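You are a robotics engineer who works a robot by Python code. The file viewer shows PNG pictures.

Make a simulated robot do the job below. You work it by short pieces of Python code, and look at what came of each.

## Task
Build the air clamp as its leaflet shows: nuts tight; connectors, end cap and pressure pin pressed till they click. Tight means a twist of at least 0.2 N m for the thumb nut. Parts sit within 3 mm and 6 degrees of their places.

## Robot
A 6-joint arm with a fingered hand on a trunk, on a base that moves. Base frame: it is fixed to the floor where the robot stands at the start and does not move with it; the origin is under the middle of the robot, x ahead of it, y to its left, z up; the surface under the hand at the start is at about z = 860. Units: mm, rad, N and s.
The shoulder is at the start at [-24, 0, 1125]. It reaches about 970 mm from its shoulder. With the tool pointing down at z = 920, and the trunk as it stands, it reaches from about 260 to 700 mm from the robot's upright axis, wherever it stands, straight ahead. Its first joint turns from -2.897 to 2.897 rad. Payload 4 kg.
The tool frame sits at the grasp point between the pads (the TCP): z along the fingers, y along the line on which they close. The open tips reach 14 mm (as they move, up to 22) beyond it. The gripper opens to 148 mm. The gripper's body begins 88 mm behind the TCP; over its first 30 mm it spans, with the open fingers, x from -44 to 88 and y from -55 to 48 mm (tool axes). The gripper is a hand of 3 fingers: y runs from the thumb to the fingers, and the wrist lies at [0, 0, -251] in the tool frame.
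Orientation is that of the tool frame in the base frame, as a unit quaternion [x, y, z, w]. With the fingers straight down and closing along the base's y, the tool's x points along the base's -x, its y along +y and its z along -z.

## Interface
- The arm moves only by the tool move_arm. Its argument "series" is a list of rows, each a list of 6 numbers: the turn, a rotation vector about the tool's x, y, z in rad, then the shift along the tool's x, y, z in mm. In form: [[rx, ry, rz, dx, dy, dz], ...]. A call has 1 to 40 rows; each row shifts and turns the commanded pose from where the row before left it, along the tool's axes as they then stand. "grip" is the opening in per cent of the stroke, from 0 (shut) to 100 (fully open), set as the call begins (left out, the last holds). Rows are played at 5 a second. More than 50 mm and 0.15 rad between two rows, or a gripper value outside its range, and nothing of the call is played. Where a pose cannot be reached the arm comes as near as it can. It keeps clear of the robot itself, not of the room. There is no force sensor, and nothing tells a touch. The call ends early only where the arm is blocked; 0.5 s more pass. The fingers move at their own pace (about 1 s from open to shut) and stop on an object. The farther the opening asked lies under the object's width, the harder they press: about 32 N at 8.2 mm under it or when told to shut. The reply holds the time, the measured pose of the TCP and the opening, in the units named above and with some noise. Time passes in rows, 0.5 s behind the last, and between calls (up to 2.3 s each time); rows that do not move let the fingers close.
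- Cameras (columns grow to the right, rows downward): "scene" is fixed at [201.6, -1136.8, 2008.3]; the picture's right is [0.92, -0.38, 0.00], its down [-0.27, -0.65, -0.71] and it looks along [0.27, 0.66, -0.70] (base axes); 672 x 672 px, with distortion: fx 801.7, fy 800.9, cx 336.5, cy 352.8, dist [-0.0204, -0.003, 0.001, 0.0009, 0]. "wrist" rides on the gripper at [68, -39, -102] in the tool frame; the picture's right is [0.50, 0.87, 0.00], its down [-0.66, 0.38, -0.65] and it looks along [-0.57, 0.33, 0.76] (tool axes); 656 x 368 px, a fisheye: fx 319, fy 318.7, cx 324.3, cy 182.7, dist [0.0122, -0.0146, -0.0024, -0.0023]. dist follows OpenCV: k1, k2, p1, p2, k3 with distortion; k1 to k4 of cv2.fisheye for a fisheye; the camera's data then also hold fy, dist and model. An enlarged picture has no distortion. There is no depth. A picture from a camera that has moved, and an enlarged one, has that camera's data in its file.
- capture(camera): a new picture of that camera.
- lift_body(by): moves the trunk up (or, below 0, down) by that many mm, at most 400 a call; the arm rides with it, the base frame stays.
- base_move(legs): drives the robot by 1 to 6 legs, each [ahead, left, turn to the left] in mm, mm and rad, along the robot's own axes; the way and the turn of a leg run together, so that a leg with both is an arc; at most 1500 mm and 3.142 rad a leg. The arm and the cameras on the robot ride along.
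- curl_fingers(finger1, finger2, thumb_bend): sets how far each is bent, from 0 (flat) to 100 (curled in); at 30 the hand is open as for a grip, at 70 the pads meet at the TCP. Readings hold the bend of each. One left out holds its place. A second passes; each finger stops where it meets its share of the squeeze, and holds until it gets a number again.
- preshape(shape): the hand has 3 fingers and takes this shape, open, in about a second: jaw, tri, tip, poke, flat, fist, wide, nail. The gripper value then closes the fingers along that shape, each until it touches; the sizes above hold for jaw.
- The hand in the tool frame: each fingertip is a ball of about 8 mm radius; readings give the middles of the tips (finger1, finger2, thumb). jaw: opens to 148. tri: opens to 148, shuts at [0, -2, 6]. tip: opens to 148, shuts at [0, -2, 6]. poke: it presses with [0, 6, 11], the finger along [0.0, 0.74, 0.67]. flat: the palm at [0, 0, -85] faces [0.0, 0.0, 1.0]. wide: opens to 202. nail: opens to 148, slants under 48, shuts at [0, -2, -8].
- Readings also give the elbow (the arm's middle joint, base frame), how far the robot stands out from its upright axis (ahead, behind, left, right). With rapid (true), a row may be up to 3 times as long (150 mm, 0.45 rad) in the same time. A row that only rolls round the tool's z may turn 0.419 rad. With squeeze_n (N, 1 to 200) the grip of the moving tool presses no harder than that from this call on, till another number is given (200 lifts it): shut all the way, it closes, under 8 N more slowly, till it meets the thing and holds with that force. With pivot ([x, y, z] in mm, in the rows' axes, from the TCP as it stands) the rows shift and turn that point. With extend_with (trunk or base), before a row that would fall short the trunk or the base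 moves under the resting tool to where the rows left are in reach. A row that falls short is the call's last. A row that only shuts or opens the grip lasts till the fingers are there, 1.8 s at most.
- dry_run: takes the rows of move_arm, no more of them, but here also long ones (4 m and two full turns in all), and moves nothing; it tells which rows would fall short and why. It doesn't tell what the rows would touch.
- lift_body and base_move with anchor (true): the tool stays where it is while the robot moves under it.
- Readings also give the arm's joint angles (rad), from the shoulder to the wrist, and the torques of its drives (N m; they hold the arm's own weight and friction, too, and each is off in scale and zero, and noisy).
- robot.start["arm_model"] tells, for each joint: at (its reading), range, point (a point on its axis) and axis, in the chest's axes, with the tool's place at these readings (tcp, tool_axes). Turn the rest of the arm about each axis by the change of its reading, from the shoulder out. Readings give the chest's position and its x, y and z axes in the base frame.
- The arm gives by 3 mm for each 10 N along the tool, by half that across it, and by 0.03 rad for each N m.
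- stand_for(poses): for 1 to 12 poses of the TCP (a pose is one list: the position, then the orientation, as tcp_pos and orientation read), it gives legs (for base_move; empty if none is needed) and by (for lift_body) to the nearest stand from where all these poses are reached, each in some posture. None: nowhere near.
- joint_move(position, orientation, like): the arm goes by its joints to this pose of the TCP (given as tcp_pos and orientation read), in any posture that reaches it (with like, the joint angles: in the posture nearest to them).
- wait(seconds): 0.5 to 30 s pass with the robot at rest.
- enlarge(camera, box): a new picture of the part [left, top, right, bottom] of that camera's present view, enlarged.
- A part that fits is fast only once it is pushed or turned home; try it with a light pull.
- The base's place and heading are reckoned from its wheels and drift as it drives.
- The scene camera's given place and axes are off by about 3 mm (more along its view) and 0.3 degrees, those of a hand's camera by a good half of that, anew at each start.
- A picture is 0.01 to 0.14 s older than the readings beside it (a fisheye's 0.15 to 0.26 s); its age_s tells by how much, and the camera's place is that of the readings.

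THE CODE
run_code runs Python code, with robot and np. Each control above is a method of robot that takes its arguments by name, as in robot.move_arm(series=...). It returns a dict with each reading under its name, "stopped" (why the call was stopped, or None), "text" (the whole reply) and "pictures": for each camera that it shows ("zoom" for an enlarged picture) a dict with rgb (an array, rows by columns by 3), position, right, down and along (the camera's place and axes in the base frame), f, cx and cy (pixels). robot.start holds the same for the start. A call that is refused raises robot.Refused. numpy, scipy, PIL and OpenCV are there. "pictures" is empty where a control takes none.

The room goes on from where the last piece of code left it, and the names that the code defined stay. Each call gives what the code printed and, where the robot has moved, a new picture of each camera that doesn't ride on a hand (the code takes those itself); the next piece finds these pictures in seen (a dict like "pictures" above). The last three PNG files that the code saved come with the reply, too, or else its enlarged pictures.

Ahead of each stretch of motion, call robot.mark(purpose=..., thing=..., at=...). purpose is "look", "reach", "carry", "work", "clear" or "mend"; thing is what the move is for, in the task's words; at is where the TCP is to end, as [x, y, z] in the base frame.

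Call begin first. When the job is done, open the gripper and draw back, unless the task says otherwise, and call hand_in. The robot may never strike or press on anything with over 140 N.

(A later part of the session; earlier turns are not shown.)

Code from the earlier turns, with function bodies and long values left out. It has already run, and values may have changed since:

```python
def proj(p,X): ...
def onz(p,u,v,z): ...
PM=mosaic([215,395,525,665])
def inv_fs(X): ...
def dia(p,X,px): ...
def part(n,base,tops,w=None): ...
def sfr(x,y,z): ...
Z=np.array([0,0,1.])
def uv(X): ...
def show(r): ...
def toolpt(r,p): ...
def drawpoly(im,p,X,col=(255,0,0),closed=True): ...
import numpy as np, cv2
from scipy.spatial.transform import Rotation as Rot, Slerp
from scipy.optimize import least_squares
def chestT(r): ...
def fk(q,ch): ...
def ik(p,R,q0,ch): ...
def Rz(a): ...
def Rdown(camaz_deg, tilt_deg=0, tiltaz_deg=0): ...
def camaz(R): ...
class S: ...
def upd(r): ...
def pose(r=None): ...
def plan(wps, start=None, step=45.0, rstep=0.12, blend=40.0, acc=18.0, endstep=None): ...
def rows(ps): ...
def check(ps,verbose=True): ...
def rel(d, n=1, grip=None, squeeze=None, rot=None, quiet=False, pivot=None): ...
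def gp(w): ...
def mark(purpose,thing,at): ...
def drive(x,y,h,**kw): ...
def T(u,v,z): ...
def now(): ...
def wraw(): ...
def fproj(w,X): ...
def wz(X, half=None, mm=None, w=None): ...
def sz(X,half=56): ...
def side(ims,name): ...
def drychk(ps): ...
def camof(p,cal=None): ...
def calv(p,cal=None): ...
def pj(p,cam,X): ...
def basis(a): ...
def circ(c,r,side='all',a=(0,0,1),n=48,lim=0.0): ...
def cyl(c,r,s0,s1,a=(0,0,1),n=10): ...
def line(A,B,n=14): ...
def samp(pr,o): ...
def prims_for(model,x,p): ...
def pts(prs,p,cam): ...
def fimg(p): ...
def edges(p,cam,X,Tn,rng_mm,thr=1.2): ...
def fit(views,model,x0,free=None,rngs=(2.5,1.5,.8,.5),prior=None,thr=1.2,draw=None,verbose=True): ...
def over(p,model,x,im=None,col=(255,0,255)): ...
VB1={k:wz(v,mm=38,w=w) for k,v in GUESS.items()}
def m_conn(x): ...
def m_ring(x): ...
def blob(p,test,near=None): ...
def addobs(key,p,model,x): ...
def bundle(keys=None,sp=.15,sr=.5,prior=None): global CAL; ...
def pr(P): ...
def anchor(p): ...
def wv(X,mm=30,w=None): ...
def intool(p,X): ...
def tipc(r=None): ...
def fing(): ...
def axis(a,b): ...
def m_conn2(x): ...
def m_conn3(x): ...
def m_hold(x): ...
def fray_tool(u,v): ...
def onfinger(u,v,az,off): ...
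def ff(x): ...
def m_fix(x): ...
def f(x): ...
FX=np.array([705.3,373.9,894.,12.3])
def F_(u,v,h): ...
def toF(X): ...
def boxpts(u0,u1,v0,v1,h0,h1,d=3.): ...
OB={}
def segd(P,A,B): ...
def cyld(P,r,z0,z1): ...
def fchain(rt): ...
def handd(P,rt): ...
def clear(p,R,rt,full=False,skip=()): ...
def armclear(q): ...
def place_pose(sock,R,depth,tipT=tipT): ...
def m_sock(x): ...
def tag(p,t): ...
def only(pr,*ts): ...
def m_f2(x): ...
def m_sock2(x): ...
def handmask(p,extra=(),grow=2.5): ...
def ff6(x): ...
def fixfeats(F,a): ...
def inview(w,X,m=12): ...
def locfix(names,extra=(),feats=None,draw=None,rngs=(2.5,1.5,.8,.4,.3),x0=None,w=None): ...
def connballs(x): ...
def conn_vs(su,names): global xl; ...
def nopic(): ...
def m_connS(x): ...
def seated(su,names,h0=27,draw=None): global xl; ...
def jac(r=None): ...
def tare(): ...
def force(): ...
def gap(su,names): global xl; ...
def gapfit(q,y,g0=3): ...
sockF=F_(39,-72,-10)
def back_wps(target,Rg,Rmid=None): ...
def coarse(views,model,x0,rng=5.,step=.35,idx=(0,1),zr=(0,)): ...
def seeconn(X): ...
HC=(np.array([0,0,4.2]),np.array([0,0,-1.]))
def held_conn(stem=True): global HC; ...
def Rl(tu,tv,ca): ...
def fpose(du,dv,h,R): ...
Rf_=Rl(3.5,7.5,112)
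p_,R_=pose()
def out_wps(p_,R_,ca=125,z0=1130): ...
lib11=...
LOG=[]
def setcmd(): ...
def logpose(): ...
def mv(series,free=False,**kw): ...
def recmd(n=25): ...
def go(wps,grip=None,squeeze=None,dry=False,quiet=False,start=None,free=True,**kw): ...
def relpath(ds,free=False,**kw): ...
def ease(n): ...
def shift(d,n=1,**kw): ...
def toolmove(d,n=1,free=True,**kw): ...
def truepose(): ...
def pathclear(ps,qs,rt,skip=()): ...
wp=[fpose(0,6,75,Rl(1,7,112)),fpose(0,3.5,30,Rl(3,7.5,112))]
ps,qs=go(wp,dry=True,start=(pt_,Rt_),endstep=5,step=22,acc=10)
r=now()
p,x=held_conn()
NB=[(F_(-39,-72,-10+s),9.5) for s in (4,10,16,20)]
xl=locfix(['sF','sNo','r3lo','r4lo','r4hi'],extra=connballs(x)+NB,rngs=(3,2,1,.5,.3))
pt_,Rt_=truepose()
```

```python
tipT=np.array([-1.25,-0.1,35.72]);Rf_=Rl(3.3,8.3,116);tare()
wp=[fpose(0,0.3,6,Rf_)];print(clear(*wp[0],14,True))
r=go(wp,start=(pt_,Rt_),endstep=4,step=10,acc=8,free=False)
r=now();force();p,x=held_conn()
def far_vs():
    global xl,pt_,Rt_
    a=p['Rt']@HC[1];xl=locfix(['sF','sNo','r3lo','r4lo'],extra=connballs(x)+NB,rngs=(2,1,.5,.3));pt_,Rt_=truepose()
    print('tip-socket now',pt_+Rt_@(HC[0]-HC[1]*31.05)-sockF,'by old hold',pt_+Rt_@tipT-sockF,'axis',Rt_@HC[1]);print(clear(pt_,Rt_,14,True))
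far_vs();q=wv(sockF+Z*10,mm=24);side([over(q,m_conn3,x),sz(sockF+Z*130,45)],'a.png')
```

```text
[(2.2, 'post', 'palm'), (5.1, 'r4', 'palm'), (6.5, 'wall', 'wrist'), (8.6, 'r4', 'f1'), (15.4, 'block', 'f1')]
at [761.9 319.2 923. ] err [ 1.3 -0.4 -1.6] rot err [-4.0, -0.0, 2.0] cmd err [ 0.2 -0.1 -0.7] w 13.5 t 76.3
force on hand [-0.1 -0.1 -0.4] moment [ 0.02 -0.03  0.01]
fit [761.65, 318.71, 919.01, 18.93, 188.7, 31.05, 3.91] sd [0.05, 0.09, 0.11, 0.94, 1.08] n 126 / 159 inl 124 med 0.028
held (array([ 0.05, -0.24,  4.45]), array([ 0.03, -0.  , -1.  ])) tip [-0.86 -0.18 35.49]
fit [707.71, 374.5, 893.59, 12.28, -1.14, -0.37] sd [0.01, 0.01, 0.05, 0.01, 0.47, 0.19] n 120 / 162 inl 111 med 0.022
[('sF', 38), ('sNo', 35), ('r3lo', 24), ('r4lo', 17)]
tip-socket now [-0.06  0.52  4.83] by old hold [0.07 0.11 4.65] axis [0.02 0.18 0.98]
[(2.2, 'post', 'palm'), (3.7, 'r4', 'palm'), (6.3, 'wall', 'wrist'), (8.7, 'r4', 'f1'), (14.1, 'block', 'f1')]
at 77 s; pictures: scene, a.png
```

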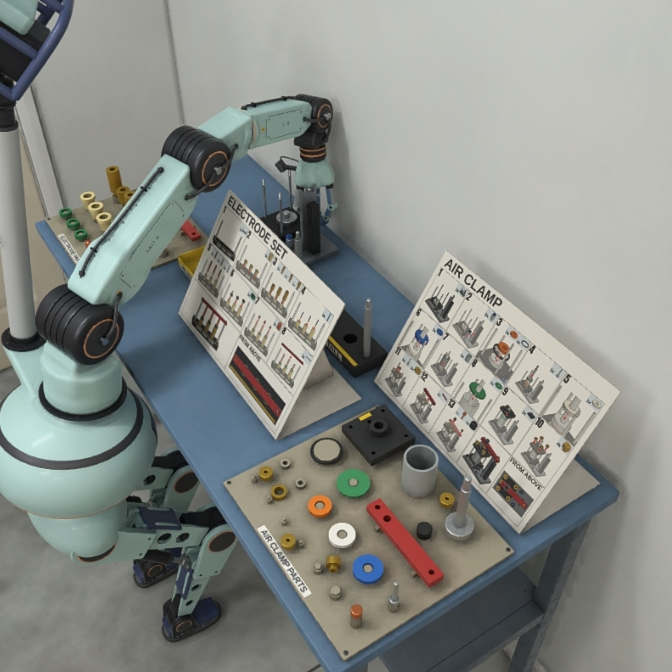

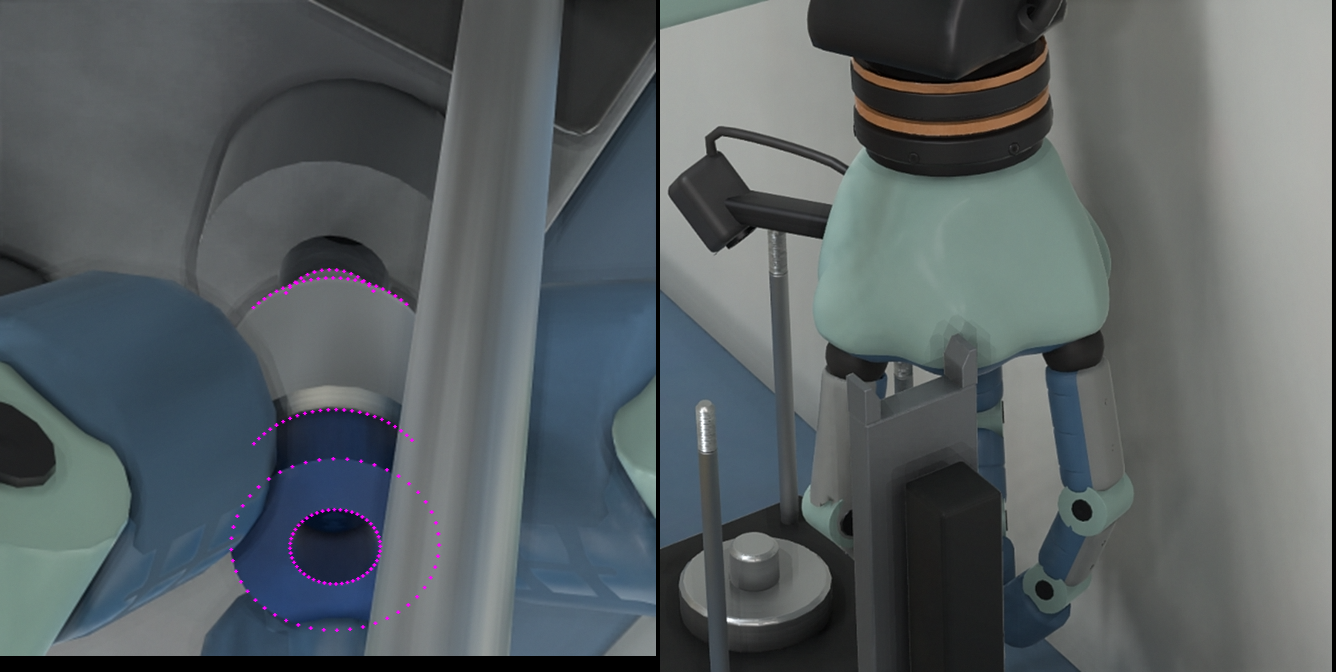

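```python
tare();mark('work','second connector',pose()[0]-Z*7)
r=relpath([(0,-.1,-2.5),(0,-.1,-2.5),(0,-.1,-2)]);r=now();force();p,x=held_conn(False);far_vs()
q=wv(sockF+Z*10,mm=24);side([over(q,m_conn3,x)],'a.png')
```

```text
at [760.7, 319.2, 918.7] w 13.3 t 77.9
force on hand [-0.7  0.   3.7] moment [ 0.04 -0.06 -0.06]
fit [759.84, 318.56, 914.54, 15.22, 194.03, 31.05, 3.91] sd [0.05, 0.09, 0.11, 1.2, 1.29] n 111 / 144 inl 108 med 0.025
held (array([ 0.1 , -0.65,  4.13]), array([ 0.04, -0.  , -1.  ])) tip [-1.04 -0.53 35.16]
fit [706.17, 374.09, 894.0, 12.26, -0.91, -2.54] sd [0.01, 0.01, 0.05, 0.01, 0.47, 0.19] n 100 / 162 inl 91 med 0.019
[('sF', 21), ('sNo', 35), ('r3lo', 23), ('r4lo', 15)]
tip-socket now [-0.22  0.65 -0.13] by old hold [ 0.23  0.41 -0.68] axis [0.02 0.19 0.98]
[(-1.5, 'r4', 'palm'), (2.5, 'post', 'palm'), (5.7, 'wall', 'wrist'), (8.8, 'r4', 'f1'), (9.1, 'block', 'f1')]
at 78 s; pictures: scene, a.png
```

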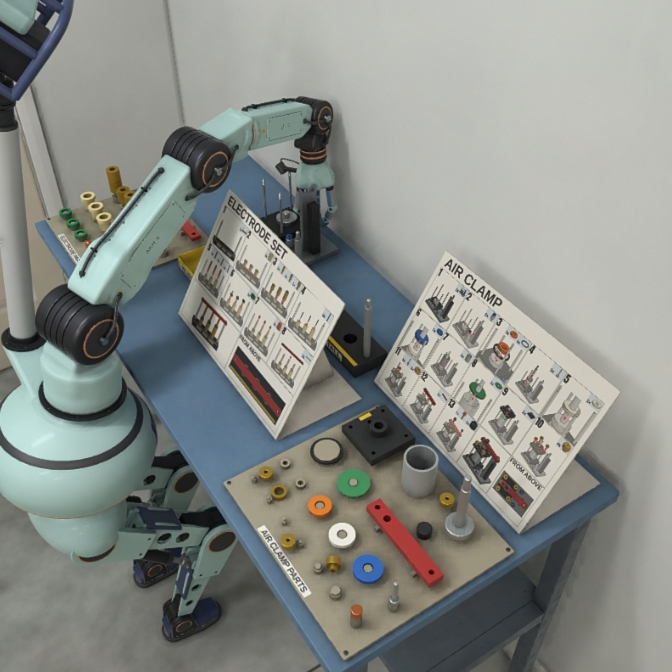

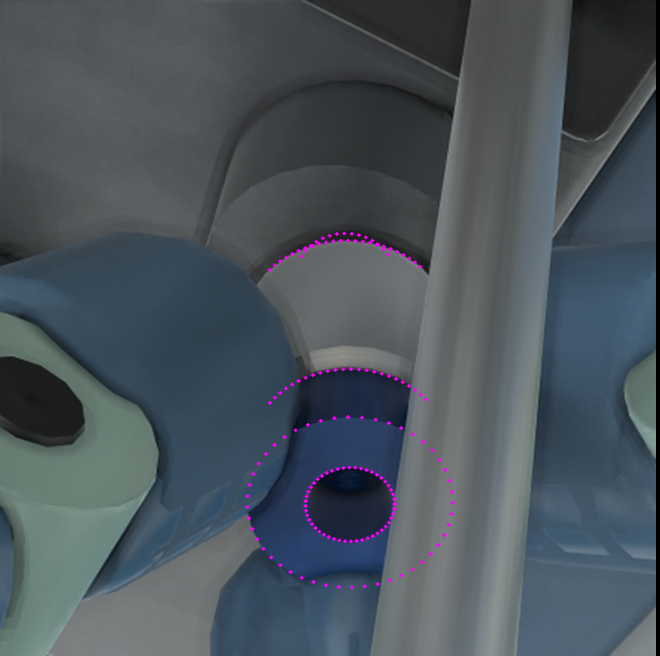

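```python
r=relpath([(0,-.3,1.6),(0.1,-.6,0),(0,0,-1.8),(0,0,-1.6)]);r=now();force();p,x=held_conn(False);far_vs();nopic()
```

```text
at [762.0, 317.8, 918.2] w 12.8 t 79.6
force on hand [-0.5  1.   6.4] moment [ 0.11  0.05 -0.03]
fit [761.51, 317.02, 914.1, 38.88, 160.25, 31.05, 3.91] sd [0.05, 0.08, 0.1, 1.18, 1.29] n 110 / 144 inl 108 med 0.024
held (array([-0.06, -0.5 ,  4.18]), array([ 0.  ,  0.01, -1.  ])) tip [-0.11 -0.91 35.23]
fit [707.18, 373.74, 894.04, 12.21, 0.11, -0.92] sd [0.01, 0.01, 0.05, 0.01, 0.43, 0.19] n 100 / 162 inl 95 med 0.019
[('sF', 21), ('sNo', 34), ('r3lo', 23), ('r4lo', 16)]
tip-socket now [-0.21  0.49 -0.62] by old hold [ 0.75 -0.58 -0.97] axis [0.04 0.16 0.99]
[(-2.0, 'r4', 'palm'), (1.8, 'post', 'palm'), (5.6, 'wall', 'wrist'), (9.4, 'block', 'f1'), (9.6, 'r4', 'f1')]
at 80 s; pictures: scene, n.png
```

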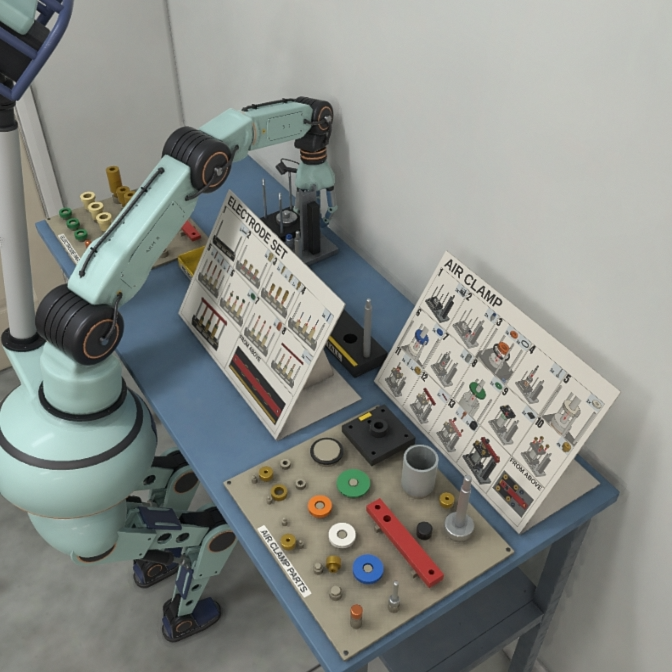

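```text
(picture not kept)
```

```python
r=relpath([(0,0,0)]*3,grip=gp(19));r=now();fing();force()
HC=(HC[0]+[0,0,2.5],HC[1]);p,x=held_conn(False);far_vs();side([over(p,m_conn3,x)],'a.png')
```

```text
at [762.1, 317.7, 917.9] w 18.5 t 81.4
tips [[14.9, 9.5, 5.5], [-15.5, 7.7, 6.0], [0.3, -17.4, 6.4]] centre [0.2 0.1 6. ] r 17.5 w 18.9 [65.0, 65.0, 65.0]
force on hand [-1.   1.2  5.6] moment [ 0.04 -0.09 -0.05]
fit [761.43, 316.96, 914.02, 39.39, 159.59, 31.05, 3.91] sd [0.03, 0.06, 0.08, 0.97, 1.09] n 124 / 144 inl 124 med 0.022
held (array([-0.05, -0.59,  3.96]), array([ 0.  ,  0.01, -1.  ])) tip [-0.08 -1.01 35.01]
fit [707.08, 373.73, 894.02, 12.18, -0.46, -0.39] sd [0.01, 0.01, 0.05, 0.01, 0.44, 0.18] n 99 / 162 inl 93 med 0.018
[('sF', 19), ('sNo', 35), ('r3lo', 24), ('r4lo', 15)]
tip-socket now [-0.19  0.49 -0.68] by old hold [ 0.87 -0.63 -1.25] axis [0.04 0.16 0.99]
[(-2.2, 'r4', 'palm'), (1.6, 'post', 'palm'), (5.6, 'wall', 'wrist'), (9.2, 'block', 'f1'), (9.7, 'r4', 'f1')]
at 82 s; pictures: scene, a.png
```

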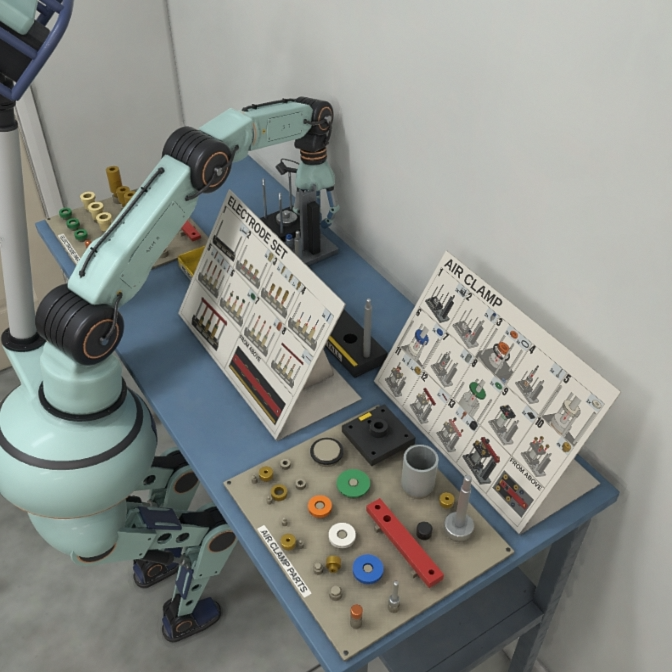

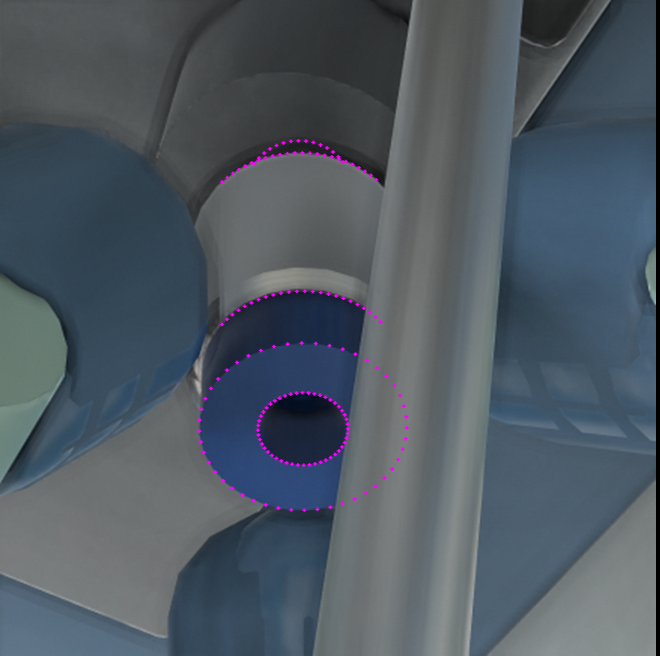

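```python
R2=Rl(3.9,12.3,116);piv=np.array([0,0,-88.]);p2=pt_+Rt_@piv-R2@piv+Z*1.0
print('tip move',p2+R2@[0,0,6]-(pt_+Rt_@[0,0,6]),clear(p2,R2,17.5,True))
r=go([(p2+Z*2.2,R2)],start=(pt_,Rt_),step=8,acc=6,free=False)
r=now();force();fing();HC=(Rt_.T@Rt_@HC[0]+[1.5,-1,0],R2.T@Z);p,x=held_conn(False);far_vs();side([over(p,m_conn3,x)],'a.png')
```

```text
tip move [ 0.46 -6.42  2.22] [(-2.4, 'r4', 'palm'), (2.3, 'post', 'palm'), (4.3, 'wall', 'wrist'), (10.2, 'r2', 'cam'), (11.9, 'block', 'f1')]
at [762.6 311.  920.7] err [ 0.6 -1.7 -1. ] rot err [-0.0, 0.0, -4.0] cmd err [-0.6 -0.4 -2.2] w 18.9 t 82.6
force on hand [-0.7  0.9  2.6] moment [ 0.   -0.02 -0.06]
tips [[14.9, 9.5, 5.5], [-15.5, 7.7, 6.0], [0.3, -17.4, 6.4]] centre [0.2 0.1 6. ] r 17.5 w 18.9 [65.0, 65.0, 65.0]
fit [761.62, 310.72, 914.27, 25.49, -29.08, 31.05, 3.91] sd [0.02, 0.04, 0.04, 0.9, 0.83] n 144 / 144 inl 142 med 0.020
held (array([ 1.17, -0.69,  6.37]), array([-0.25, -0.03, -0.97])) tip [ 8.87  0.27 36.43]
fit [707.64, 373.62, 893.54, 12.14, 0.57, -1.36] sd [0.03, 0.02, 0.06, 0.02, 0.71, 0.51] n 85 / 138 inl 80 med 0.021
[('sF', 27), ('sNo', 35), ('r4lo', 17)]
tip-socket now [-0.11  0.18 -0.33] by old hold [ 1.03 -9.48  2.58] axis [ 0.03 -0.03  1.  ]
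[(-1.4, 'r4', 'palm'), (1.8, 'post', 'palm'), (4.6, 'wall', 'wrist'), (11.1, 'r2', 'cam'), (11.2, 'r4', 'f1')]
at 83 s; pictures: scene, a.png
```

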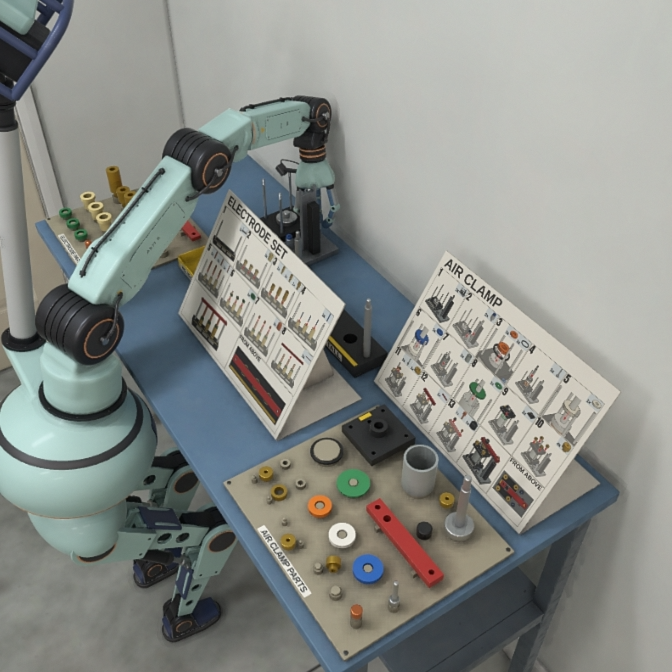

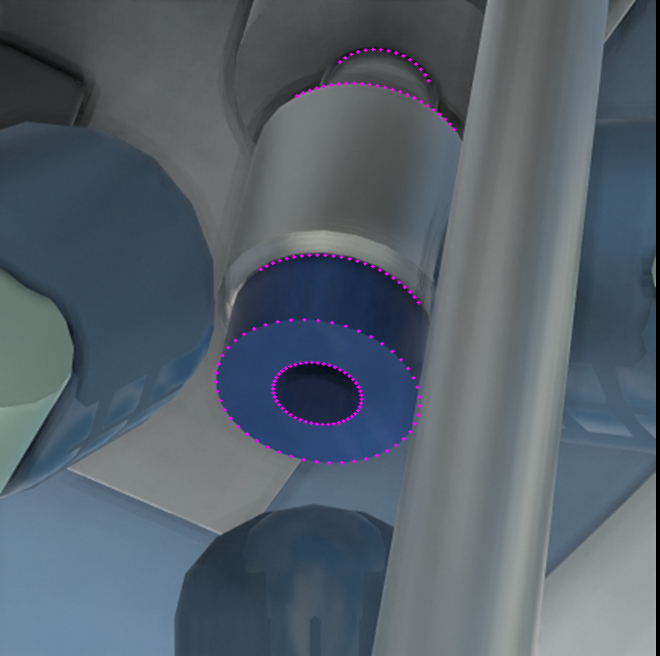

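```python
topF=pt_+Rt_@HC[0];print(topF-sockF)
OB['connF']=np.array([(*(toF(topF)[:2]),h,7.5) for h in np.arange(-8,toF(topF)[2]-5.5,1.5)]+[(*(toF(topF)[:2]+5.7*np.array([np.cos(a),np.sin(a)])),toF(topF)[2]-1,1) for a in np.arange(0,6.3,.5)])
OB['connN']=np.array([(-39,-72,h,8) for h in np.arange(-8,6,2.)])
f2=np.array([-31.6,18.25,6.])
print('open here',clear(pt_+Z*2,Rt_,36.5,True))
for ca,tu,tv in ((85,0,-5),(90,0,-4),(95,1,-4),(100,2,-3),(90,0,-2)):
    R=Rl(tu,tv,ca);print(ca,tu,tv,[clear(sockF+Z*h-R@f2,R,36.5,True,('connF',))[:3] for h in (31,)])
Rp=Rl(1,-3.5,92);pp=topF+Z*15-Rp@f2
wp=[(pt_+Z*6+F_(0,3,0)-F_(0,0,0),Rl(3.5,11,114)),(pt_+Z*17+F_(0,10,0)-F_(0,0,0),Rl(2.5,7,108)),(pp,Rp)]
ps,qs=go(wp,start=(pt_,Rt_),dry=True,blend=10,step=9,acc=6,rstep=.09);print([clear(a,b,36.5,True)[0] for a,b in ps]);nopic()
```

```text
[ 0.73 -0.7  30.69]
open here [(0.6, 'r4', 'palm'), (1.9, 'post', 'palm'), (4.6, 'wall', 'wrist'), (11.4, 'block', 'f1'), (12.1, 'r2', 'cam')]
85 0 -5 [[(4.8, 'post', 'palm'), (7.5, 'r4', 'palm'), (7.6, 'wall', 'fing')]]
90 0 -4 [[(5.6, 'post', 'palm'), (6.7, 'r4', 'palm'), (9.5, 'post', 'f2')]]
95 1 -4 [[(5.1, 'post', 'palm'), (6.8, 'r4', 'palm'), (12.0, 'post', 'f2')]]
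100 2 -3 [[(6.2, 'r4', 'palm'), (6.4, 'post', 'palm'), (10.4, 'r3', 'th')]]
90 0 -2 [[(5.3, 'r4', 'palm'), (9.6, 'post', 'f2'), (9.6, 'post', 'palm')]]
ik err 0.0 margins [2.51, 1.29, 0.84, 2.61, 0.55, 2.25] end [-0.31, 0.66, 0.0, 1.01, 0.01, 1.29, 0.76] rows 7
every row is in reach
[(-1.4, 'r4', 'palm'), (2.0, 'post', 'palm'), (1.7, 'post', 'palm'), (2.0, 'post', 'palm'), (3.5, 'post', 'palm'), (5.0, 'post', 'palm'), (6.3, 'connF', 'f2'), (4.7, 'connF', 'f2')]
at 83 s; pictures: scene, n.png
```

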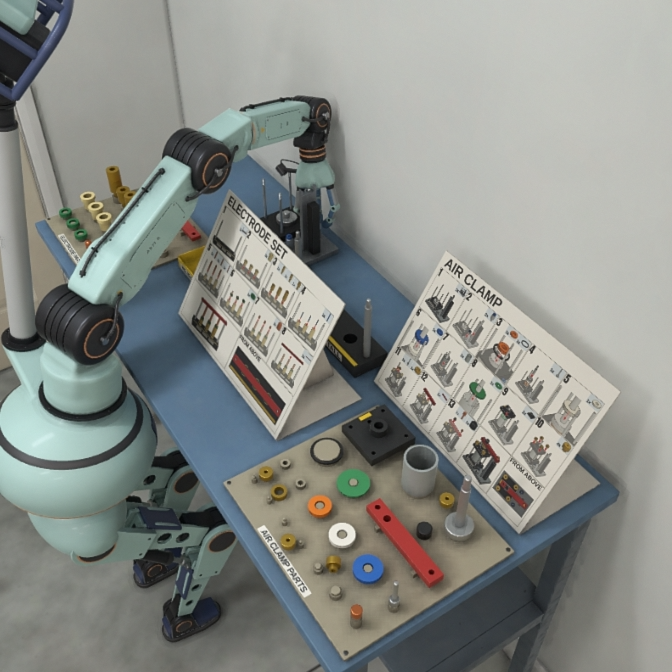

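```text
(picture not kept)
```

```python
Rp=Rl(1.5,-3,97);pp=topF+Z*16-Rp@f2;Vf=F_(0,1,0)-F_(0,0,0);Uf=F_(1,0,0)-F_(0,0,0)
mark('work','second connector',pp)
r=relpath([(0,0,0),(0,0,1)],grip=gp(56));fing()
pt_=pt_+Z*1
wp=[(pt_+Z*6+Vf*5,Rl(3.5,11,114)),(pt_+Z*18+Vf*15,Rl(2.5,7,108)),(pp,Rp)]
r=go(wp,start=(pt_,Rt_),blend=10,step=10,acc=6,rstep=.09)
r=now();fing();FB=lambda h:[(F_(39,-72,-10+s),9) for s in np.arange(h-20,h,5)]
xl=locfix(['sF','sNo','r3lo','r4lo'],extra=FB(31)+NB,rngs=(3,2,1,.5,.3));pt_,Rt_=truepose()
print('finger2 - top',pt_+Rt_@np.array(S.r['fingertips'][1])-topF,clear(pt_,Rt_,36.5,True))
side([wv(topF,mm=30),sz(sockF+Z*50,40)],'a.png')
```

```text
at [762.5, 311.6, 922.5] w 56.3 t 84.3
tips [[31.4, 17.6, 5.9], [-31.0, 17.8, 6.3], [0.1, -35.9, 5.9]] centre [ 0.1 -0.   6. ] r 35.9 w 56.3 [55.0, 55.0, 55.0]
at [750.5 346.3 937.6] err [ 1.8  0.3 -0.6] rot err [-7.0, -5.0, -6.0] cmd err [ 0.5  0.1 -1.1] w 56.2 t 86.1
tips [[31.4, 17.6, 5.9], [-31.0, 17.8, 6.3], [0.1, -35.9, 5.9]] centre [ 0.1 -0.   6. ] r 35.9 w 56.2 [55.0, 55.0, 55.0]
fit [707.3, 374.44, 893.85, 12.34, -0.45, -1.52] sd [0.02, 0.05, 0.1, 0.02, 0.61, 0.39] n 61 / 162 inl 59 med 0.013
[('sF', 35), ('sNo', 0), ('r3lo', 0), ('r4lo', 20)]
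finger2 - top [ 0.45  1.16 15.02] [(5.0, 'connF', 'f2'), (8.1, 'post', 'palm'), (14.4, 'post', 'f2'), (15.5, 'r3', 'th'), (18.7, 'wall', 'fing')]
at 87 s; pictures: scene, a.png
```

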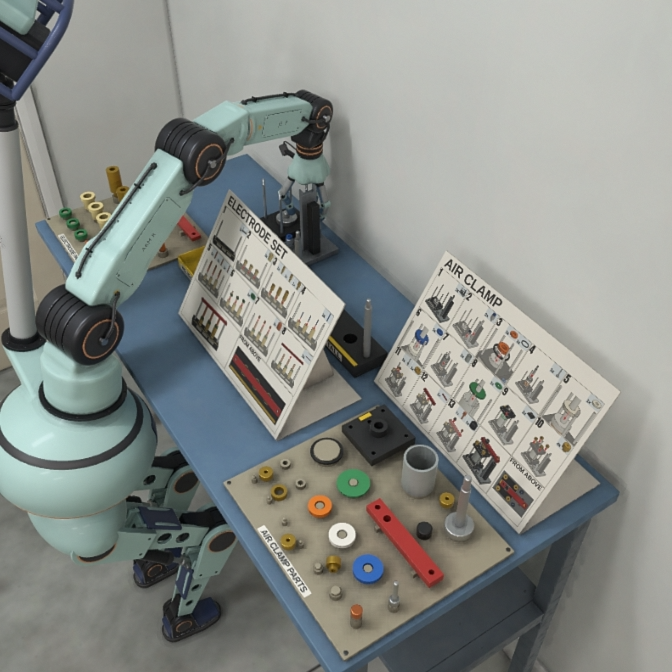

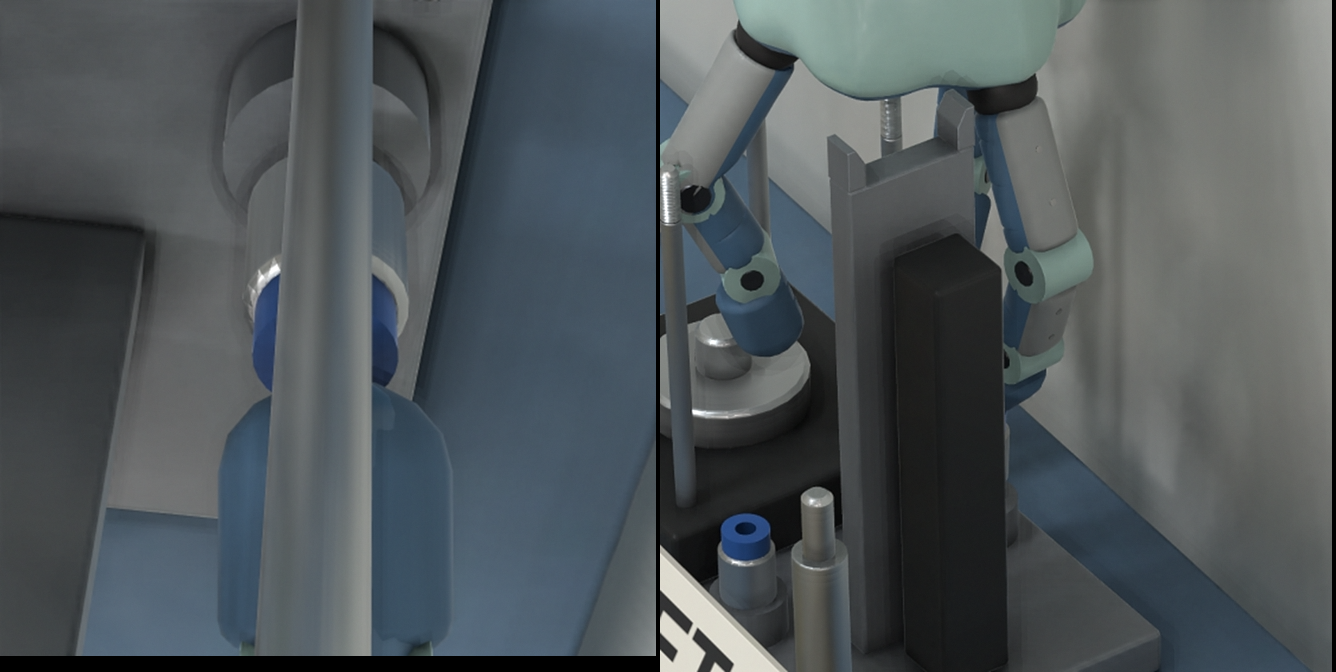

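```python
tare()
r=relpath([(-.55,-1.1,-3),(0,-.1,-2.5),(-.1,0,-2),(-.1,0,-2),(-.1,0,-2),(-.1,-.1,-2)]);r=now();force();fing()
def gapF(g0):
    global xl,pt_,Rt_
    xl=locfix(['sFo','r4lo'],extra=FB(25+g0)+NB,rngs=(3,2,1,.5,.3));pt_,Rt_=truepose();y=ff6(xl)[0](39,-72,-10)
    q=wv(y+Z*14,mm=26);Fq=ff6(xl)[0];handmask(q,[(Fq(36,-36,h),3.4) for h in np.arange(0,108,1.5)],grow=-1)
    def m(x):
        c=y+[x[0],x[1],x[2]];a=axis(x[3],x[4]);return [circ(c,7.9,'near',a,lim=-.05,n=80),circ(c+a*16.05,6.75,'near',a,lim=0,n=80),circ(c+a*22,6.75,'all',a,n=60),cyl(c,7.9,1,13,a,8)]
    best=None
    for g in np.arange(0,10,1.5):
        x=fit([q],m,[0,0,g,0,0],rngs=(1.2,.6,.3),prior=lambda x:[x[0]*.5,x[1]*.5,x[3]*.002,x[4]*.002],verbose=False)
        cam=camof(q);X,_=pts(m(x),q,cam);e,n,ok,sc=S.E[0];k=int(((np.abs(((pj(q,cam,X)-e)*n).sum(1)/sc)<.1)&ok).sum())
        if best is None or k>best[0]: best=(k,x)
    print('gap fit',best,'finger2-socket',pt_+Rt_@np.array(S.r['fingertips'][1])-sockF,clear(pt_,Rt_,36.5,True,('connF',))[:3]);side([over(q,m,best[1])],'a.png')
gapF(4)
```

```text
at [747.2, 345.1, 928.9] w 55.0 t 88.3
force on hand [ 0.1 -0.8 11. ] moment [-0.06 -0.08  0.03]
tips [[31.4, 17.6, 5.9], [-32.7, 18.4, 7.0], [0.1, -35.9, 5.9]] centre [-0.9  0.6  6.3] r 36.5 w 56.5 [55.0, 53.0, 55.0]
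fit [705.47, 374.82, 894.38, 12.22, -0.99, -0.88] sd [0.04, 0.11, 0.2, 0.03, 0.84, 0.51] n 50 / 59 inl 49 med 0.016
[('sFo', 26), ('r4lo', 18)]
gap fit (62, array([  0.07,  -0.02,   5.3 ,  39.98, -97.2 ])) finger2-socket [ 0.23 -3.16 36.29] [(6.7, 'post', 'palm'), (11.9, 'r4', 'palm'), (12.5, 'post', 'f2')]
at 89 s; pictures: scene, a.png
```

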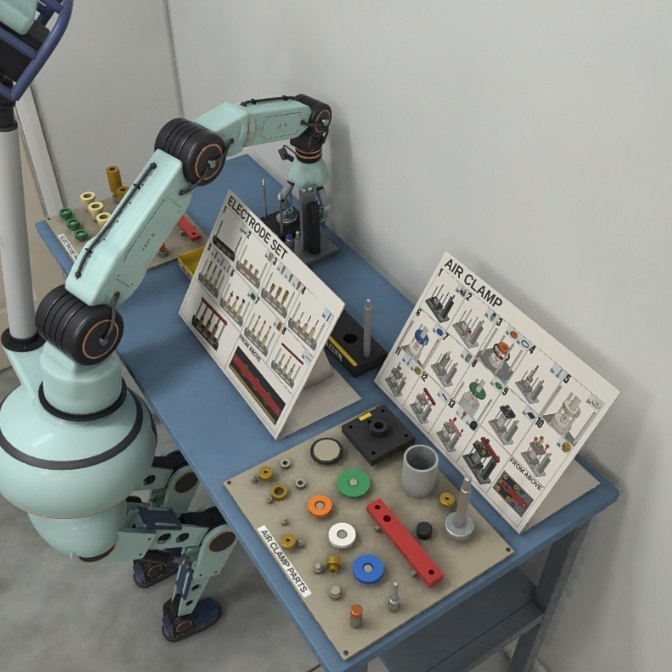

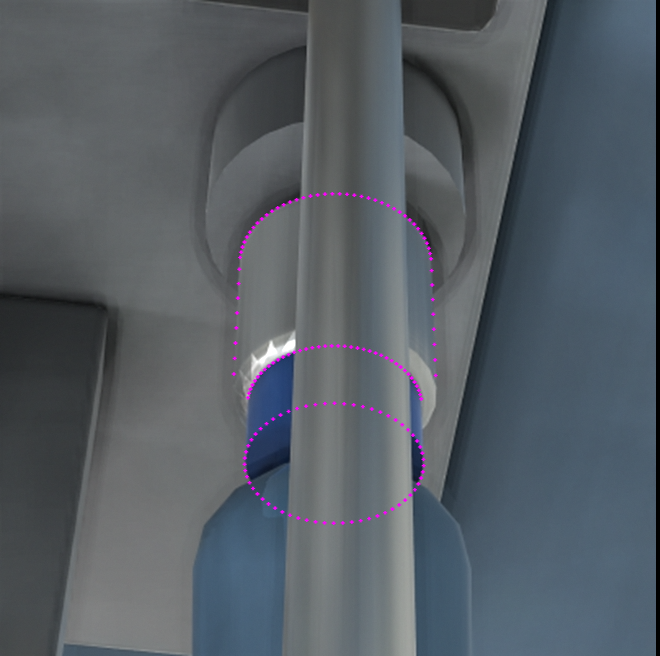

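```python
r=relpath([(-.6,2.2,-1),(-.2,.6,-3),(-.1,.5,-3),(-.1,.4,-3)]);r=now();force();fing();gapF(1)
```

```text
at [747.6, 346.5, 923.2] w 56.8 t 90.2
force on hand [ 1.6 -4.5 20.8] moment [-0.27 -0.11 -0.01]
tips [[31.4, 17.6, 5.9], [-32.3, 17.7, 4.6], [0.1, -35.9, 5.9]] centre [-0.5  0.3  5.5] r 36.2 w 56.5 [55.0, 55.0, 55.0]
fit [705.59, 374.4, 893.93, 12.24, -0.89, -0.38] sd [0.05, 0.12, 0.18, 0.03, 0.82, 0.56] n 45 / 59 inl 45 med 0.016
[('sFo', 25), ('r4lo', 14)]
gap fit (62, array([-0.04,  0.23,  0.5 , -4.16, 33.61])) finger2-socket [-0.48 -0.68 33.84] [(6.5, 'r4', 'palm'), (9.6, 'post', 'palm'), (12.6, 'post', 'f2')]
at 91 s; pictures: scene, a.png
```

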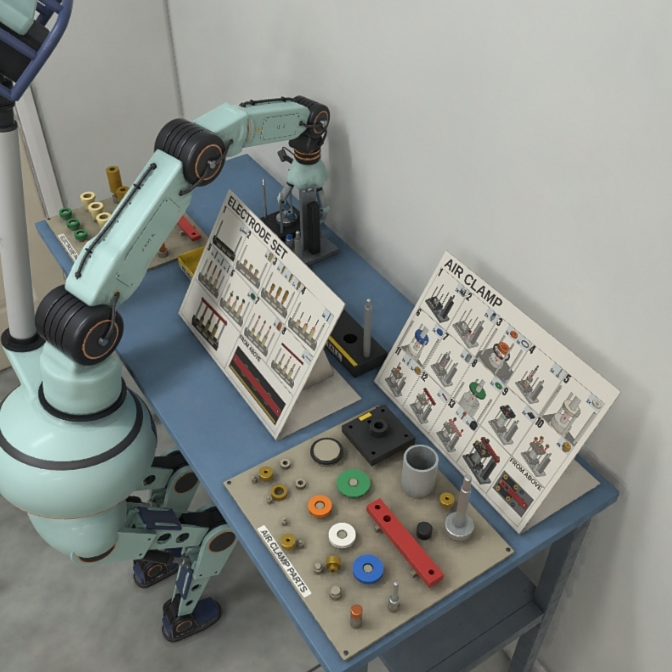

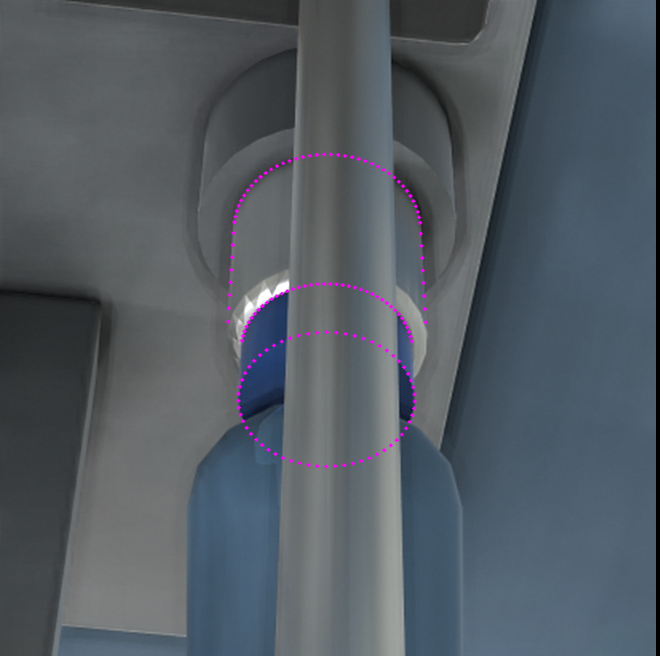

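```python
r=relpath([(0,-.5,-3.5),(0,-.3,-3.5)]);force();gapF(1)
r=relpath([(0,-1,8),(0,-1,10),(0,0,8)]);r=now();force();gapF(1)
```

```text
at [747.3, 344.0, 922.5] w 56.3 t 91.4
force on hand [ 1.2 -6.9 33.5] moment [-0.47 -0.32 -0.03]
fit [706.24, 372.34, 893.14, 12.2, -3.68, -0.82] sd [0.06, 0.14, 0.19, 0.03, 1.69, 0.67] n 46 / 59 inl 44 med 0.017
[('sFo', 26), ('r4lo', 14)]
gap fit (59, array([ -0.24,   0.72,   1.52, -11.17,  48.99])) finger2-socket [-0.66  0.05 34.46] [(6.2, 'r4', 'palm'), (9.4, 'post', 'palm'), (11.7, 'post', 'f2')]
at [746.9, 345.8, 933.3] w 54.3 t 92.5
force on hand [-0.3 -0.4 -0. ] moment [ 0.08 -0.01 -0.06]
fit [705.83, 375.45, 893.25, 12.24, -1.05, -0.38] sd [0.05, 0.13, 0.24, 0.03, 1.0, 0.58] n 50 / 59 inl 49 med 0.019
[('sFo', 26), ('r4lo', 18)]
gap fit (65, array([-0.06,  0.1 ,  0.55, -5.09, 21.  ])) finger2-socket [-0.92 -1.71 42.43] [(6.1, 'post', 'palm'), (11.9, 'post', 'f2'), (12.9, 'r3', 'th')]
at 93 s; pictures: scene, a.png
```

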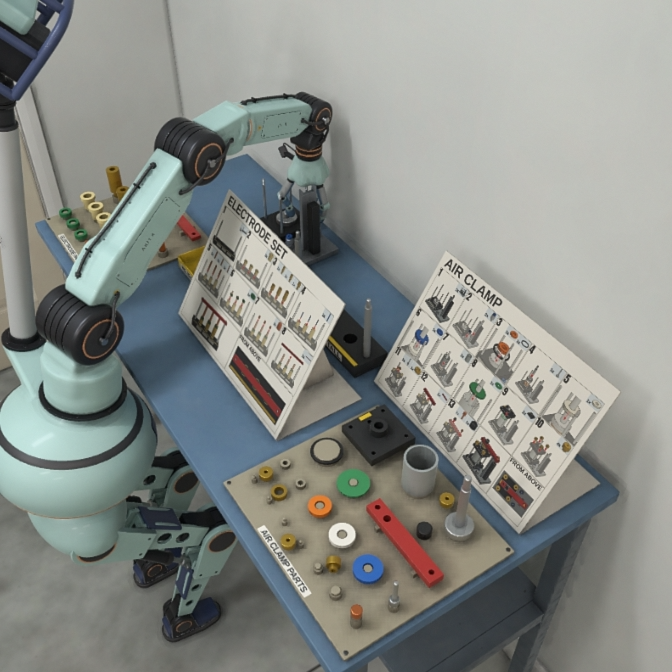

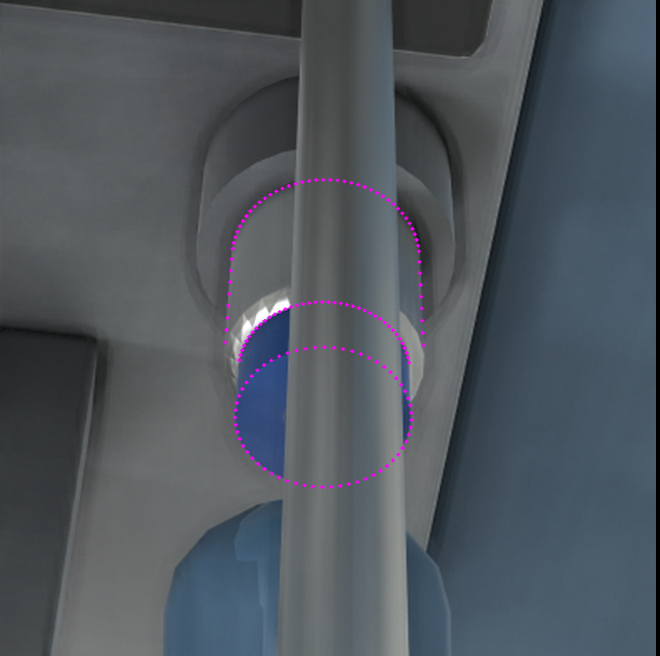

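```python
OB['connF']=np.array([(39,-72,h,8) for h in np.arange(-8,6,2.)])
def m_oring(x):
    c=x[:3];return [circ(c,x[3],'far'),circ(c-[0,0,x[5]],x[3],'near'),circ(c,x[4],'near',lim=-.6)]
X=onz(VB1['oring'],1653-1320,355,880)
xo=fit([VB1['oring']],m_oring,[*X,29.6,24.8,4],free=[0,1,3,4,5],rngs=(1.5,1,.5,.3));side([over(VB1['oring'],m_oring,xo)],'a.png')
Rg=Rdown(192.2)
def up_wps(p_,R_,z=1060): return [(np.r_[p_[:2],z],R_)]
hov=np.r_[xo[:2],925]
wp=[(pt_+Z*45+Vf*3,Rl(0,0,97)),(pt_+Z*115+Vf*5-Uf*3,Rl(-4,0,97)),(pt_+Z*175-Uf*50,Rl(-8,0,110)),(T(610,60,1180),Rdown(150)),(T(550,-290,1182),Rdown(185)),(np.r_[hov[:2]+[-8,-45],1080],Rg),(hov+[0,-8,60],Rg),(hov,Rg)]
ps,qs=go(wp,start=(pt_,Rt_),dry=True,blend=70,endstep=10);pathclear(ps,qs,40);print([armclear(q) for q in qs][-12:])
```

```text
fit [531.51, -300.83, 880.0, 29.19, 24.14, 9.05] sd [0.11, 0.05, 0.11, 0.07, 0.43] n 62 / 72 inl 53 med 0.081
ik err 0.0 margins [1.75, 1.35, 0.78, 2.66, 0.42, 0.78] end [1.01, 0.32, 0.0, 1.79, 0.2, 0.94, -2.2] rows 28
every row is in reach
min clear (6.1, 'post', 'palm') at row 0 of 28 | leaflet 22.3 at 19
[43.4, 37.2, 22.3, 39.3, 70.3, 98.4, 103.0, 83.9, 59.4, 45.9, 38.2, 34.2]
at 93 s; pictures: scene, a.png
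```

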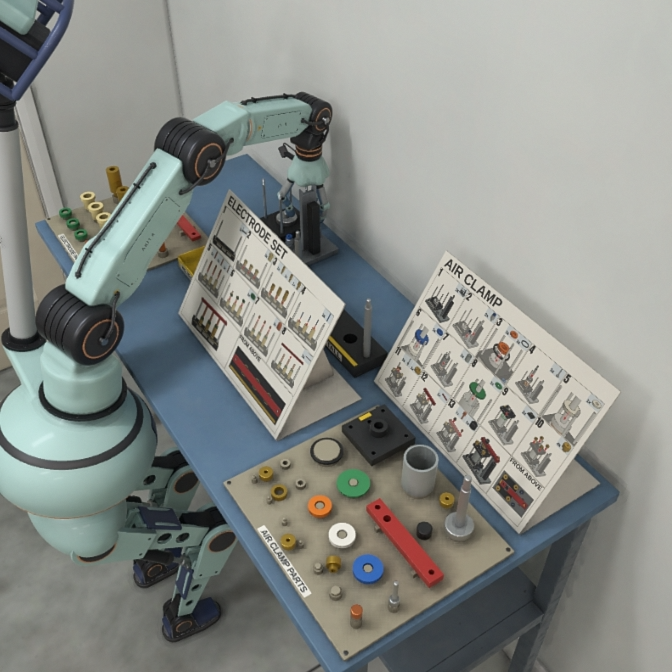

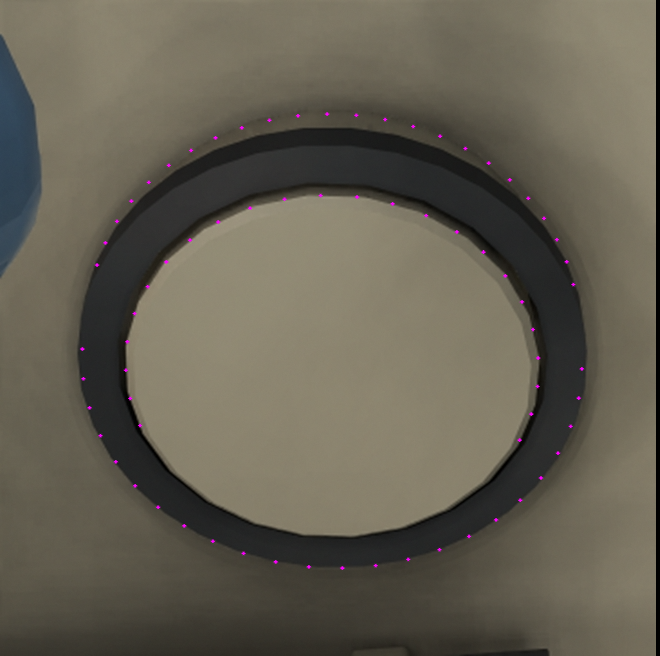

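```python
Rg=Rdown(131);hov=np.array([530.5,-301,925])
wp=[(pt_+Z*45+Vf*3,Rl(0,0,97)),(pt_+Z*115+Vf*5-Uf*3,Rl(-4,0,97)),(pt_+Z*175-Uf*50,Rl(-8,0,105)),(T(610,60,1182),Rdown(122)),(T(545,-330,1185),Rg),(np.r_[hov[:2]+[-12,-45],1080],Rg),(hov+[0,-8,60],Rg),(hov,Rg)]
ps,qs=go(wp,start=(pt_,Rt_),dry=True,blend=70,endstep=10);pathclear(ps,qs,36);print([armclear(q) for q in qs][-12:])
mark('reach','O-ring',hov)
r=go(wp,start=(pt_,Rt_),blend=70,endstep=10);nopic()
```

```text
ik err 0.0 margins [1.75, 1.35, 0.77, 2.66, 0.39, 1.84] end [1.01, 0.32, 0.0, 1.79, 0.2, 0.94, -1.14] rows 28
every row is in reach
min clear (6.1, 'post', 'palm') at row 0 of 28 | leaflet 30.0 at 26
[46.7, 42.2, 32.6, 39.3, 59.7, 79.0, 79.9, 58.9, 36.7, 30.0, 30.6, 31.7]
at [ 531.8 -299.8  922.4] err [ 1.3  1.2 -2.6] rot err [3.0, 3.0, 2.0] cmd err [ 0.6  0.7 -2.7] w 56.0 t 98.9
at 99 s; pictures: scene, n.png
```

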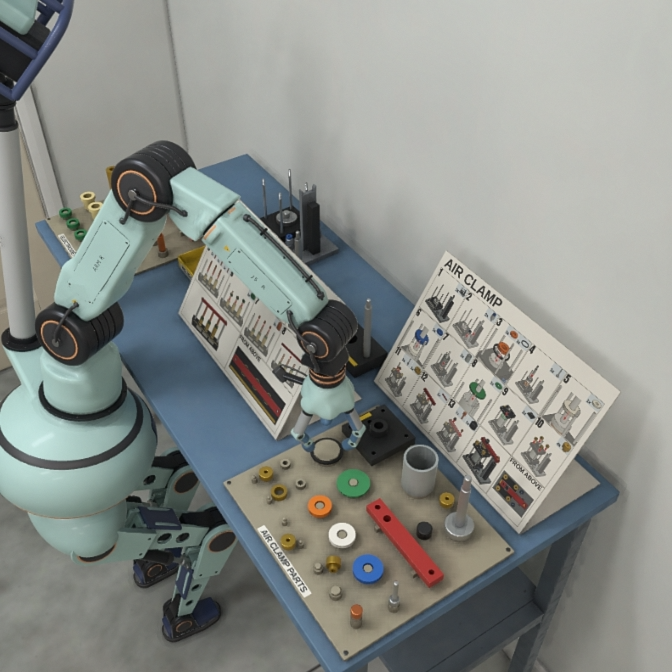

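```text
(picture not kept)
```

```python
r=now();p=handmask(wv([531,-301,879],mm=42),grow=0)
def m_oring(x):
    c=x[:3];return [circ(c,x[3],'far',n=72),circ(c-[0,0,x[4]],x[3],'near',n=60),circ(c,x[3],'near',n=40,lim=.3)]
xo=coarse([p],m_oring,[531,-301,879.5,29.4,4]);xo=fit([p],m_oring,xo,free=[0,1,3,4],rngs=(1,.5,.3));print(intool(p,xo[:3]))
side([over(p,m_oring,xo),wraw()],'a.png')
```

```text
fit [530.29, -302.67, 879.5, 29.72, 3.97] sd [0.01, 0.01, 0.01, 0.06] n 79 / 86 inl 77 med 0.031
[-2.68 -1.88 43.09]
at 99 s; pictures: scene, a.png
```

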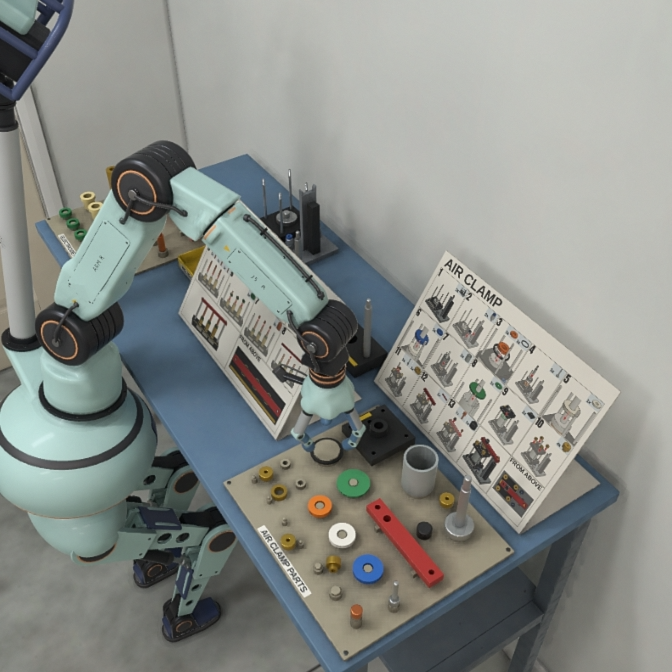

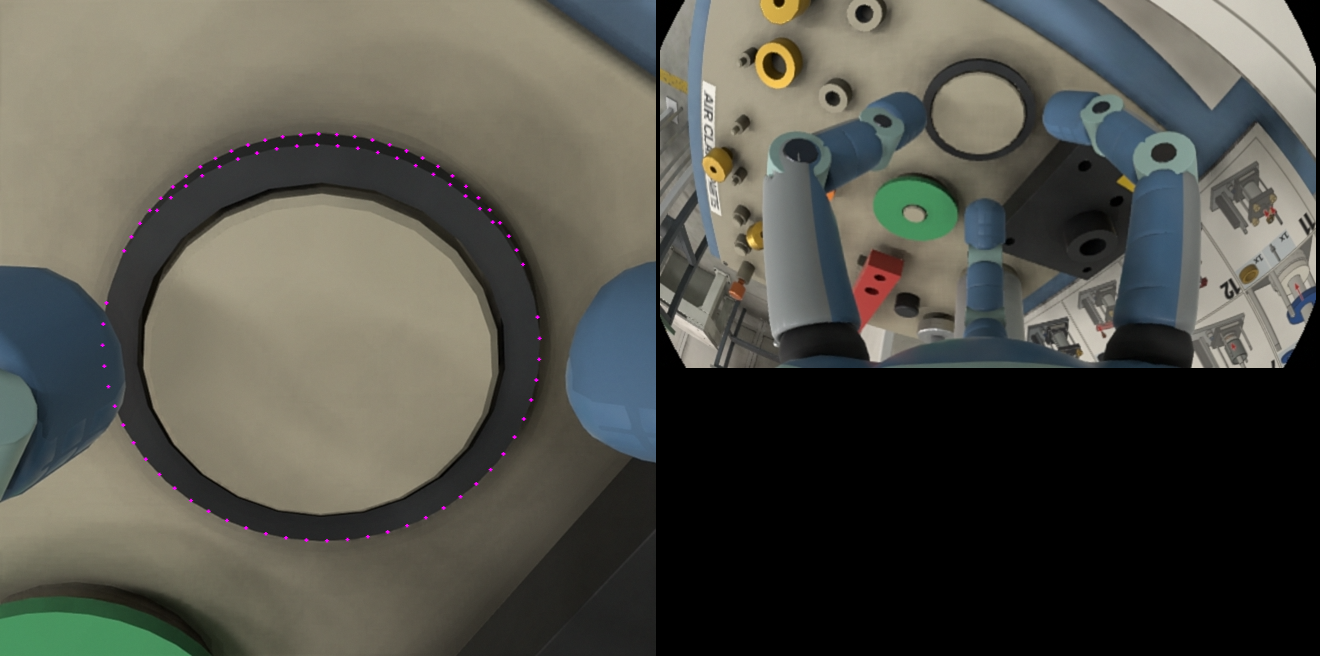

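```python
def crop(p,X,half):
    c=proj(p,X).astype(int);q={k:v for k,v in p.items() if k!='_f'};x0,y0=max(c[0]-half,0),max(c[1]-half,0)
    q['rgb']=p['rgb'][y0:c[1]+half,x0:c[0]+half];q['cx']=p['cx']-x0;q['cy']=p['cy']-y0;return q
for nm,X,m,x0 in (('oring',[529.1,-301.5,875],m_oring,[29.5,4]),('orange',[473.4,-407.7,879],m_ring,[20,8.6,8]),('white',[486.1,-474.3,879],m_ring,[22,8.6,8]),('blue',[499.8,-546.7,879],m_ring,[24.2,8.6,8]),('green',[544.9,-384.2,875],m_ring,[28.8,8.6,4])):
    q=crop(PM,np.array(X),160);x=coarse([q],m,[*X,*x0],rng=3);print(nm,end=' ');x=fit([q],m,x,free=[0,1]+list(range(3,len(x))),rngs=(1.2,.8,.5))
nopic()
```

```text
oring fit [529.54, -300.47, 875.0, 29.61, 3.83] sd [0.01, 0.01, 0.01, 0.03] n 86 / 86 inl 85 med 0.026
orange fit [473.68, -407.12, 879.0, 19.91, 8.57, 7.9] sd [0.01, 0.01, 0.01, 0.01, 0.04] n 72 / 72 inl 72 med 0.018
white fit [486.31, -473.71, 879.0, 21.94, 8.52, 7.84] sd [0.01, 0.01, 0.01, 0.01, 0.03] n 72 / 72 inl 72 med 0.016
blue fit [500.06, -546.19, 879.0, 24.22, 8.53, 7.76] sd [0.01, 0.01, 0.01, 0.01, 0.04] n 71 / 72 inl 71 med 0.018
green fit [545.3, -383.63, 875.0, 28.85, 8.56, 3.81] sd [0.01, 0.02, 0.01, 0.01, 0.04] n 71 / 72 inl 69 med 0.020
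at 99 s; pictures: n.png
```

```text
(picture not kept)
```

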